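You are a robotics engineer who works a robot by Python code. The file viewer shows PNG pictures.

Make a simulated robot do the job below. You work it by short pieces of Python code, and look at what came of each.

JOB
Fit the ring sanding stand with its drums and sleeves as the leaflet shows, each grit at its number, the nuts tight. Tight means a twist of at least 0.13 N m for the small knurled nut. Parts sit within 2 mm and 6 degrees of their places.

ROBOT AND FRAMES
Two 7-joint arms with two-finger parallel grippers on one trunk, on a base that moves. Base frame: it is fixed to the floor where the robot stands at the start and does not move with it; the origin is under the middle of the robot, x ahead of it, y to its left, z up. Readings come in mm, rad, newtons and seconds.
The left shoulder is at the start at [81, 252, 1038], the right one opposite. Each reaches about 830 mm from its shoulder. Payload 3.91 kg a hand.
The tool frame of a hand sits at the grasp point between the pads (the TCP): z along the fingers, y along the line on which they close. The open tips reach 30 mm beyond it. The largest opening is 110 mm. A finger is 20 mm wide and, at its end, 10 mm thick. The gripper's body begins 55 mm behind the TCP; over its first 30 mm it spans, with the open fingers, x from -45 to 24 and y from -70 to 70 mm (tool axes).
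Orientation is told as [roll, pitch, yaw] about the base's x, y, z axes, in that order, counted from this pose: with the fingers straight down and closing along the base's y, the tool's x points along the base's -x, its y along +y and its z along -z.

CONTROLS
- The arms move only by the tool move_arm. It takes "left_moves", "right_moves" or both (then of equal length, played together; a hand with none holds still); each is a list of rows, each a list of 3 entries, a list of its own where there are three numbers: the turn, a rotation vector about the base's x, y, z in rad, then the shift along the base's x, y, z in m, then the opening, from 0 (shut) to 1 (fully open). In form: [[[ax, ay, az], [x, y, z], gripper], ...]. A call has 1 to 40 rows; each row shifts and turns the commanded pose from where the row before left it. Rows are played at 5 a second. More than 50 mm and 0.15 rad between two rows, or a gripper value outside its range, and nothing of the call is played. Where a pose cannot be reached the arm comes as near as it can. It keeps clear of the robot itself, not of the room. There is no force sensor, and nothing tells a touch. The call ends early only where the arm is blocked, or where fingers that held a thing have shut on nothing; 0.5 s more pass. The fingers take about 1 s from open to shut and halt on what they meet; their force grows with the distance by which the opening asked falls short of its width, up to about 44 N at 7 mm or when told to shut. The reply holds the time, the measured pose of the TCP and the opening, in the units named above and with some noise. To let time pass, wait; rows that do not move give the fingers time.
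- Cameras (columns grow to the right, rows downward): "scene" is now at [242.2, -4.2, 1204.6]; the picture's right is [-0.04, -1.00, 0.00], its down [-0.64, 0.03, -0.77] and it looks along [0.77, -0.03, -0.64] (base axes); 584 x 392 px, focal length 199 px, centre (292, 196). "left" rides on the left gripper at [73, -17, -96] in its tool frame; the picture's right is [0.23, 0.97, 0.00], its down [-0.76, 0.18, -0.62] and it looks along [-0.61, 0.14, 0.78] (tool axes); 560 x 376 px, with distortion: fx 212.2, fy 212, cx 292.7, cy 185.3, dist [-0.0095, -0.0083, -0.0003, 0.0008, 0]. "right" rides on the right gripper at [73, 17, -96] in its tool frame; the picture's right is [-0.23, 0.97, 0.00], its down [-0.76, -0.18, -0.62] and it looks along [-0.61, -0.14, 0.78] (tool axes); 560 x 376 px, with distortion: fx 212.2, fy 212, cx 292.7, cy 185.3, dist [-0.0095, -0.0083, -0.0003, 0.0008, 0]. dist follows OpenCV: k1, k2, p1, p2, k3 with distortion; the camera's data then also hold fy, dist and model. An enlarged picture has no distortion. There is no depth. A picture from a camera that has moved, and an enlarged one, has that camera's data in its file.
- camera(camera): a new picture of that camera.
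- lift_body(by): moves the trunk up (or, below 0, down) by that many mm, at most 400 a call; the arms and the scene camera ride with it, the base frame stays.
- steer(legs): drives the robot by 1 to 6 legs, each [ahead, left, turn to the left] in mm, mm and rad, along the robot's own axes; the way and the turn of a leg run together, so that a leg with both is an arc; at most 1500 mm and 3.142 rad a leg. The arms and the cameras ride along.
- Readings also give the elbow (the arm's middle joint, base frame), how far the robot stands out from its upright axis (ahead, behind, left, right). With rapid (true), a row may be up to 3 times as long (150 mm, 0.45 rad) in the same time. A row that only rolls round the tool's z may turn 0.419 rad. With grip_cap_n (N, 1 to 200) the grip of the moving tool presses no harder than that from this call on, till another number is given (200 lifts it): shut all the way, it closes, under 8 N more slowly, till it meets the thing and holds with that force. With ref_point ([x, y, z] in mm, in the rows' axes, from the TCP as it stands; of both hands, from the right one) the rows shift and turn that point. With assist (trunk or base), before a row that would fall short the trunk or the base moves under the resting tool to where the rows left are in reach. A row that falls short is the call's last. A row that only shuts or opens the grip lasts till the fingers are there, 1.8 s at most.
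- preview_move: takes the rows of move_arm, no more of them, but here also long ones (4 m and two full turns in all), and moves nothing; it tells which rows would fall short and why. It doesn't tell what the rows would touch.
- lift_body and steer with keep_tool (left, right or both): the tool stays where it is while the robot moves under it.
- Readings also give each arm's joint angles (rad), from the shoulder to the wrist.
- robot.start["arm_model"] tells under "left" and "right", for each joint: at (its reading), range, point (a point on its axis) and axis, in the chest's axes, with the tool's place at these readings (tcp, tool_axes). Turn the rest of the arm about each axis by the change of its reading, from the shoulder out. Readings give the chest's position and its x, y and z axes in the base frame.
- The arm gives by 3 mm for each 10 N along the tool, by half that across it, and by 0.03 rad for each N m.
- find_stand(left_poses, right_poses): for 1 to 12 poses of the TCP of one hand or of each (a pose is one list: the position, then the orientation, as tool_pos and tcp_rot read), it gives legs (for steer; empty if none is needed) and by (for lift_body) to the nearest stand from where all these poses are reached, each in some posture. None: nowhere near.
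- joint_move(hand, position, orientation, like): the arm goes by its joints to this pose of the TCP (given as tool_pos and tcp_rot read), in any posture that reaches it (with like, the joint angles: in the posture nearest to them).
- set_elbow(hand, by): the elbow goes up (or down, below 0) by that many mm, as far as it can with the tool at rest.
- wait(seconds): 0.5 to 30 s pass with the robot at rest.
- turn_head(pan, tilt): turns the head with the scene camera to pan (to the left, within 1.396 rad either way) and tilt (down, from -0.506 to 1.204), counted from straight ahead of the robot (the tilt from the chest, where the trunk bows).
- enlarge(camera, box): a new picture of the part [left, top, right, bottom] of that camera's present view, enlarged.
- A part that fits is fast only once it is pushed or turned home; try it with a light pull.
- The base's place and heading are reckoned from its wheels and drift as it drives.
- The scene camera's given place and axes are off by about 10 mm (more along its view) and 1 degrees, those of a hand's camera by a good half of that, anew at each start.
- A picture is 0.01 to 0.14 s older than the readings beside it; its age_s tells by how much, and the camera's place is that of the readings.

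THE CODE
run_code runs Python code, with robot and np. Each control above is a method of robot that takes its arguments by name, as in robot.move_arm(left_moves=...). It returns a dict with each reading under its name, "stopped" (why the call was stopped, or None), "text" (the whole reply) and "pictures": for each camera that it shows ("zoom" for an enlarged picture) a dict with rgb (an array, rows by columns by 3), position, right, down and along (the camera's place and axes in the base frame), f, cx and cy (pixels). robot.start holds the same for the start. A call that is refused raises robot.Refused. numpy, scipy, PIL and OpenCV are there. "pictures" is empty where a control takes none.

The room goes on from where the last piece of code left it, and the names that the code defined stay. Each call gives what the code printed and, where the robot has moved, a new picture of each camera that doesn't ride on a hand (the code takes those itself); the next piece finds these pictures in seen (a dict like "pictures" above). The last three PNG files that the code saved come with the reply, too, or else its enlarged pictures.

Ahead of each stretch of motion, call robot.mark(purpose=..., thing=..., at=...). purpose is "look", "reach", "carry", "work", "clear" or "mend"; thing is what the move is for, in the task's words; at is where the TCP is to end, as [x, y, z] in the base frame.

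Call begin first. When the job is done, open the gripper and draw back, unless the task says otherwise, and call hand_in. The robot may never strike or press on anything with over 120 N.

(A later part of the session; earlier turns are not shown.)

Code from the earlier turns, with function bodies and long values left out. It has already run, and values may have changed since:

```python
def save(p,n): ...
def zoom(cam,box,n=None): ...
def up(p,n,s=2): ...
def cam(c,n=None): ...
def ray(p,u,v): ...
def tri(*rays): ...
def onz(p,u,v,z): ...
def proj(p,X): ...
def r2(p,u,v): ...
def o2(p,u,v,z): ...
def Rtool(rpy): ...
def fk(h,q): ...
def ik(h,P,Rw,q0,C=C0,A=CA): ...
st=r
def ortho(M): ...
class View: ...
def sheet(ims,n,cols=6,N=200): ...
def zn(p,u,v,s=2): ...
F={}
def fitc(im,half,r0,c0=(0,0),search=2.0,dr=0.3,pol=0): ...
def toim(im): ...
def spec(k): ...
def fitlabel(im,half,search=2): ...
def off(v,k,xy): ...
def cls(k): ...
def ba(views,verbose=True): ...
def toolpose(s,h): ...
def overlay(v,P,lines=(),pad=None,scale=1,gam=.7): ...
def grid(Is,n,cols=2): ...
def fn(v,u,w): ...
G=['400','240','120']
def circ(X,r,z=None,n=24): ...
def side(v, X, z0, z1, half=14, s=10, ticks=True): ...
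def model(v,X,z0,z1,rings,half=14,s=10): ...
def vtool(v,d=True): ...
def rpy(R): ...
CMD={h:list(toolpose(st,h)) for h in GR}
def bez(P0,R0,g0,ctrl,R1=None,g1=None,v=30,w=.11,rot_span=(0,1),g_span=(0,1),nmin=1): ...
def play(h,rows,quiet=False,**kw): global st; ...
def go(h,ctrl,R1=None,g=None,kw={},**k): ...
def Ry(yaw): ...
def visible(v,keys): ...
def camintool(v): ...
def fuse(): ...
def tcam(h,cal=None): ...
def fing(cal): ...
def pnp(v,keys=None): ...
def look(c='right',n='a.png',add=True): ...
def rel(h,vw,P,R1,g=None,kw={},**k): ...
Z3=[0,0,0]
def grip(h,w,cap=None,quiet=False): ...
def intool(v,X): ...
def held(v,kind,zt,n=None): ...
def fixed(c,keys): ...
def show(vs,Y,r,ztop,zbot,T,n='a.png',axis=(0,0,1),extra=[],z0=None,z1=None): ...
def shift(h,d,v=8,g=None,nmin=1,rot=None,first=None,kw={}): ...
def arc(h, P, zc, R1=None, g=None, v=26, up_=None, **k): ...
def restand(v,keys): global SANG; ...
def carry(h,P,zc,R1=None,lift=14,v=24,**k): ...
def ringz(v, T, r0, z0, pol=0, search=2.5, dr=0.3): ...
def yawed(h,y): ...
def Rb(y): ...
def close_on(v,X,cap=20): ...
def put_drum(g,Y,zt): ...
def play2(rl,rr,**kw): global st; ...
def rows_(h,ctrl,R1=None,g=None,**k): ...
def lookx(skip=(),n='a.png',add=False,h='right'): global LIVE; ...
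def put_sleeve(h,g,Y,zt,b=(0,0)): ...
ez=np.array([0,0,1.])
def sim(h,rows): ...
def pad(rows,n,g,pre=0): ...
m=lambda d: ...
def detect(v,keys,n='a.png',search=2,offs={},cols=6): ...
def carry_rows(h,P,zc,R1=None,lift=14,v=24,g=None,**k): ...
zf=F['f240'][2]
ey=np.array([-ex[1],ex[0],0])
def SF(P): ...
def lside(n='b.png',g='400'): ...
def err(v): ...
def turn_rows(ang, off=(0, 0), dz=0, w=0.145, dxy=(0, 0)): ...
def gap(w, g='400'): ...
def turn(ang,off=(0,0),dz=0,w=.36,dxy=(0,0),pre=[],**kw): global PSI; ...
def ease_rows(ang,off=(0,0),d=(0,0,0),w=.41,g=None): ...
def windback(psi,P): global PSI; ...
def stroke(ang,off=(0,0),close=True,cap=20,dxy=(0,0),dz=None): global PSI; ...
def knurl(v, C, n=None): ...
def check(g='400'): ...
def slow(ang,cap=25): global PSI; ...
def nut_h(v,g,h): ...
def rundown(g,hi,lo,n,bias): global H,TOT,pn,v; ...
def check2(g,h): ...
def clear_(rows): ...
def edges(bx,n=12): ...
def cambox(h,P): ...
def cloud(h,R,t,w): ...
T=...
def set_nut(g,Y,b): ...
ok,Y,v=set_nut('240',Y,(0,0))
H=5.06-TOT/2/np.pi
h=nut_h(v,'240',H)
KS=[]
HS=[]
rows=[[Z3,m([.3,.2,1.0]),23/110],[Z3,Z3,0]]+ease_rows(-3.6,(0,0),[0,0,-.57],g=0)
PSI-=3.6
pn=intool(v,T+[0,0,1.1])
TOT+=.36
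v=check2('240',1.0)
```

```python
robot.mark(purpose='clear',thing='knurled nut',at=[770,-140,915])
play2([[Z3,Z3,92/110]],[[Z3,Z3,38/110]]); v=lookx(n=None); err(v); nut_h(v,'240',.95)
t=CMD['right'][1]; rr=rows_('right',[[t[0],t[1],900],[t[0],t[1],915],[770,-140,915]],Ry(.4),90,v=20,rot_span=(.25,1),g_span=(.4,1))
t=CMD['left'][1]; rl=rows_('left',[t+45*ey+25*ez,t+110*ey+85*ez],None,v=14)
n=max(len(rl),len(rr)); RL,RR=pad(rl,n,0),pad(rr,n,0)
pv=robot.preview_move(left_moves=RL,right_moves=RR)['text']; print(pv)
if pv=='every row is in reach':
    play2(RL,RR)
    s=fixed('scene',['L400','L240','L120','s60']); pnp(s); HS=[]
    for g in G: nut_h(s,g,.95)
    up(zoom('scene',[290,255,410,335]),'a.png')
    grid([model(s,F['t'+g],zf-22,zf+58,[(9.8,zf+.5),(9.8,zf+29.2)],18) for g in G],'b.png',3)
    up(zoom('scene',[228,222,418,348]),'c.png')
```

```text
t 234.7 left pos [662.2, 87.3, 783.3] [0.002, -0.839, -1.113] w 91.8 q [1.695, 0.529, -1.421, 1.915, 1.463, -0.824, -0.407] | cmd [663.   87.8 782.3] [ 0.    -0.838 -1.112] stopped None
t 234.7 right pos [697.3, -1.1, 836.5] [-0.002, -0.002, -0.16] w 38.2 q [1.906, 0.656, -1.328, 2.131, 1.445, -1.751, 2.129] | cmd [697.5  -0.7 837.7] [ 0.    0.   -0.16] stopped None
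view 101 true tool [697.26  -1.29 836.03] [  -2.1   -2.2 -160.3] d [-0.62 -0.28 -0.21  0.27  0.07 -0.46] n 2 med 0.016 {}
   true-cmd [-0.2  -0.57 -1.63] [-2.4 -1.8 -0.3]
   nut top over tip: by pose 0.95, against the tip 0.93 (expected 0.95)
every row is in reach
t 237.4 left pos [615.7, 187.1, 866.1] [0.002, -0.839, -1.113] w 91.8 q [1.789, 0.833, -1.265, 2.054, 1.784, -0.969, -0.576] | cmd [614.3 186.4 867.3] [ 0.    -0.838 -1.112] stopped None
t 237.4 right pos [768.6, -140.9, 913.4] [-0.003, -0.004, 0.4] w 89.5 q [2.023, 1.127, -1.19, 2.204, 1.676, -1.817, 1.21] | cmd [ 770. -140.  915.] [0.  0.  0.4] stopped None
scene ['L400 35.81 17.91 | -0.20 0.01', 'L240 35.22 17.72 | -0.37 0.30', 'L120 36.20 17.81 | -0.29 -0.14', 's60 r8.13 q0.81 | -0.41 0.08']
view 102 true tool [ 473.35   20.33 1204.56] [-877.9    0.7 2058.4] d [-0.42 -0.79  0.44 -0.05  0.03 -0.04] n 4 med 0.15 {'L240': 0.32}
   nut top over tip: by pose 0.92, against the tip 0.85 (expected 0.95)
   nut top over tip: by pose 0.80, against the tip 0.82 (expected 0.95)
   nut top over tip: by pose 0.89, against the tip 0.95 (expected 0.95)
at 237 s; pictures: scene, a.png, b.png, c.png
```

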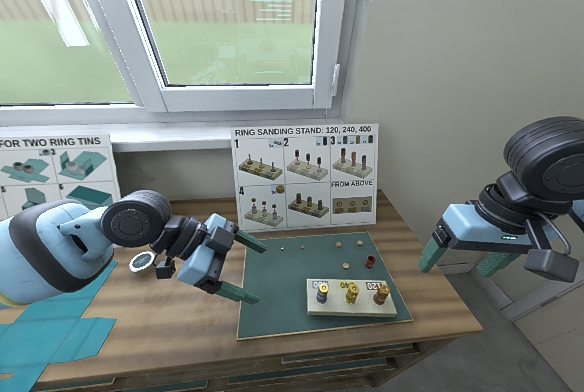

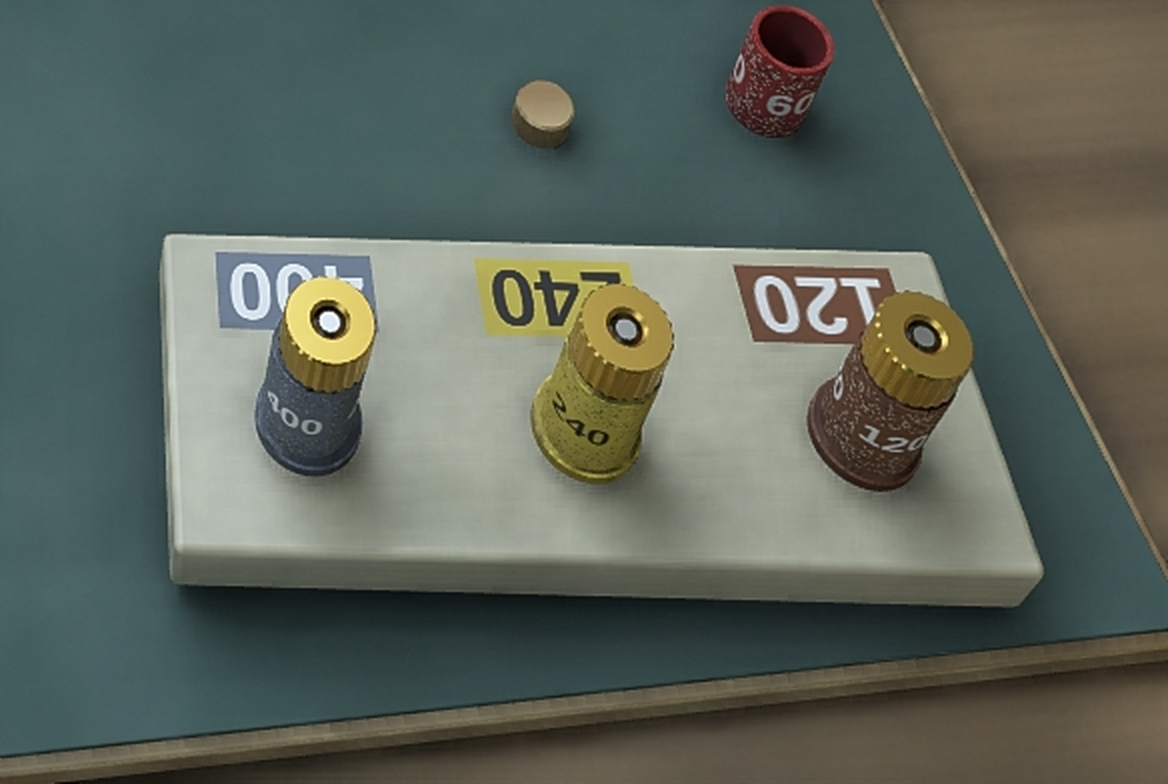

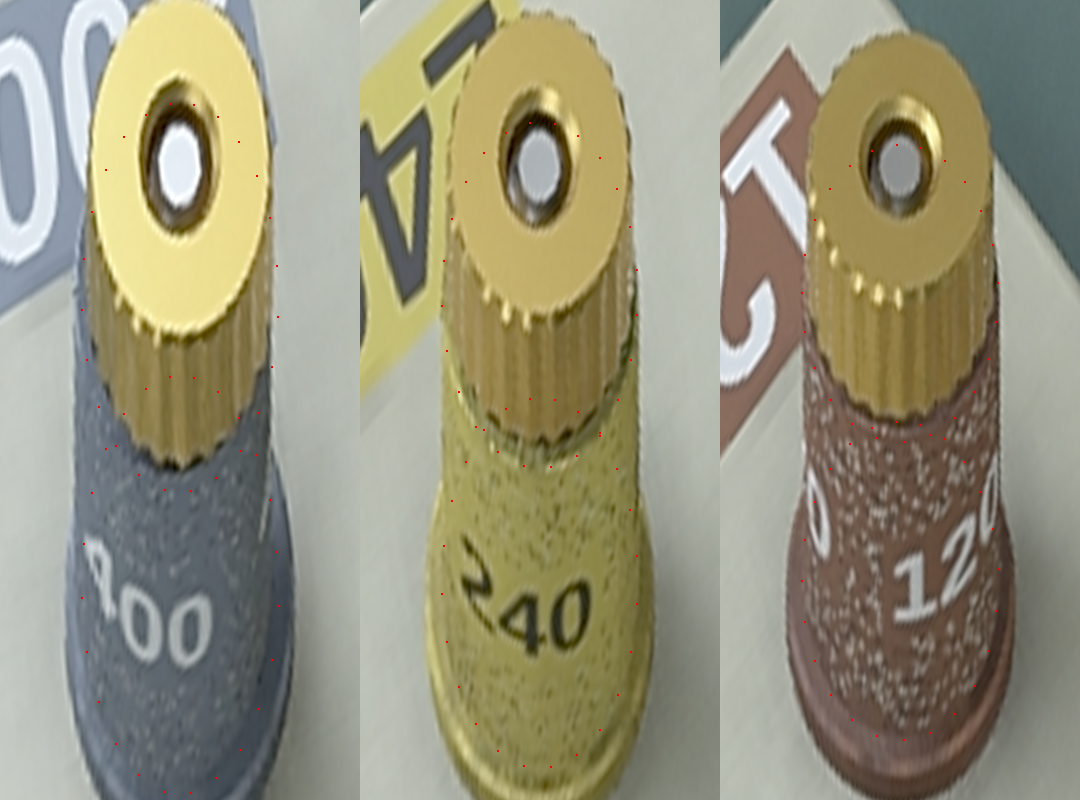

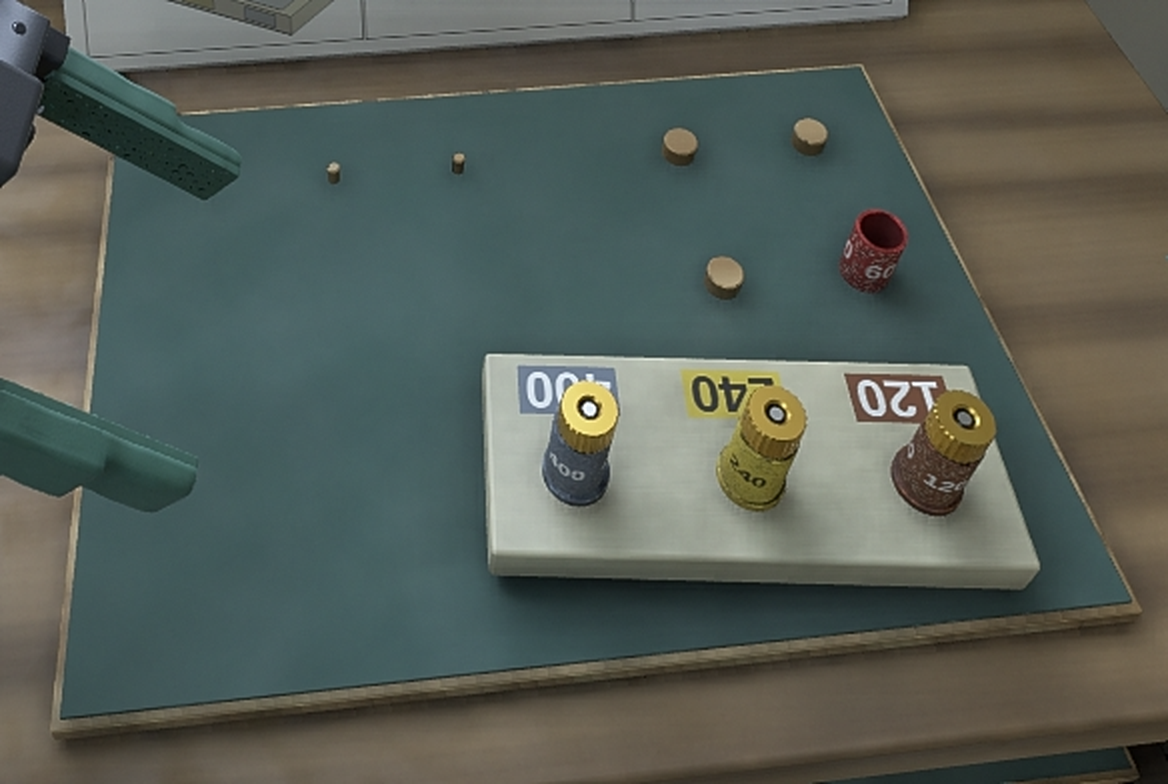

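Request:
hand_in()

```text
Handed in.
```

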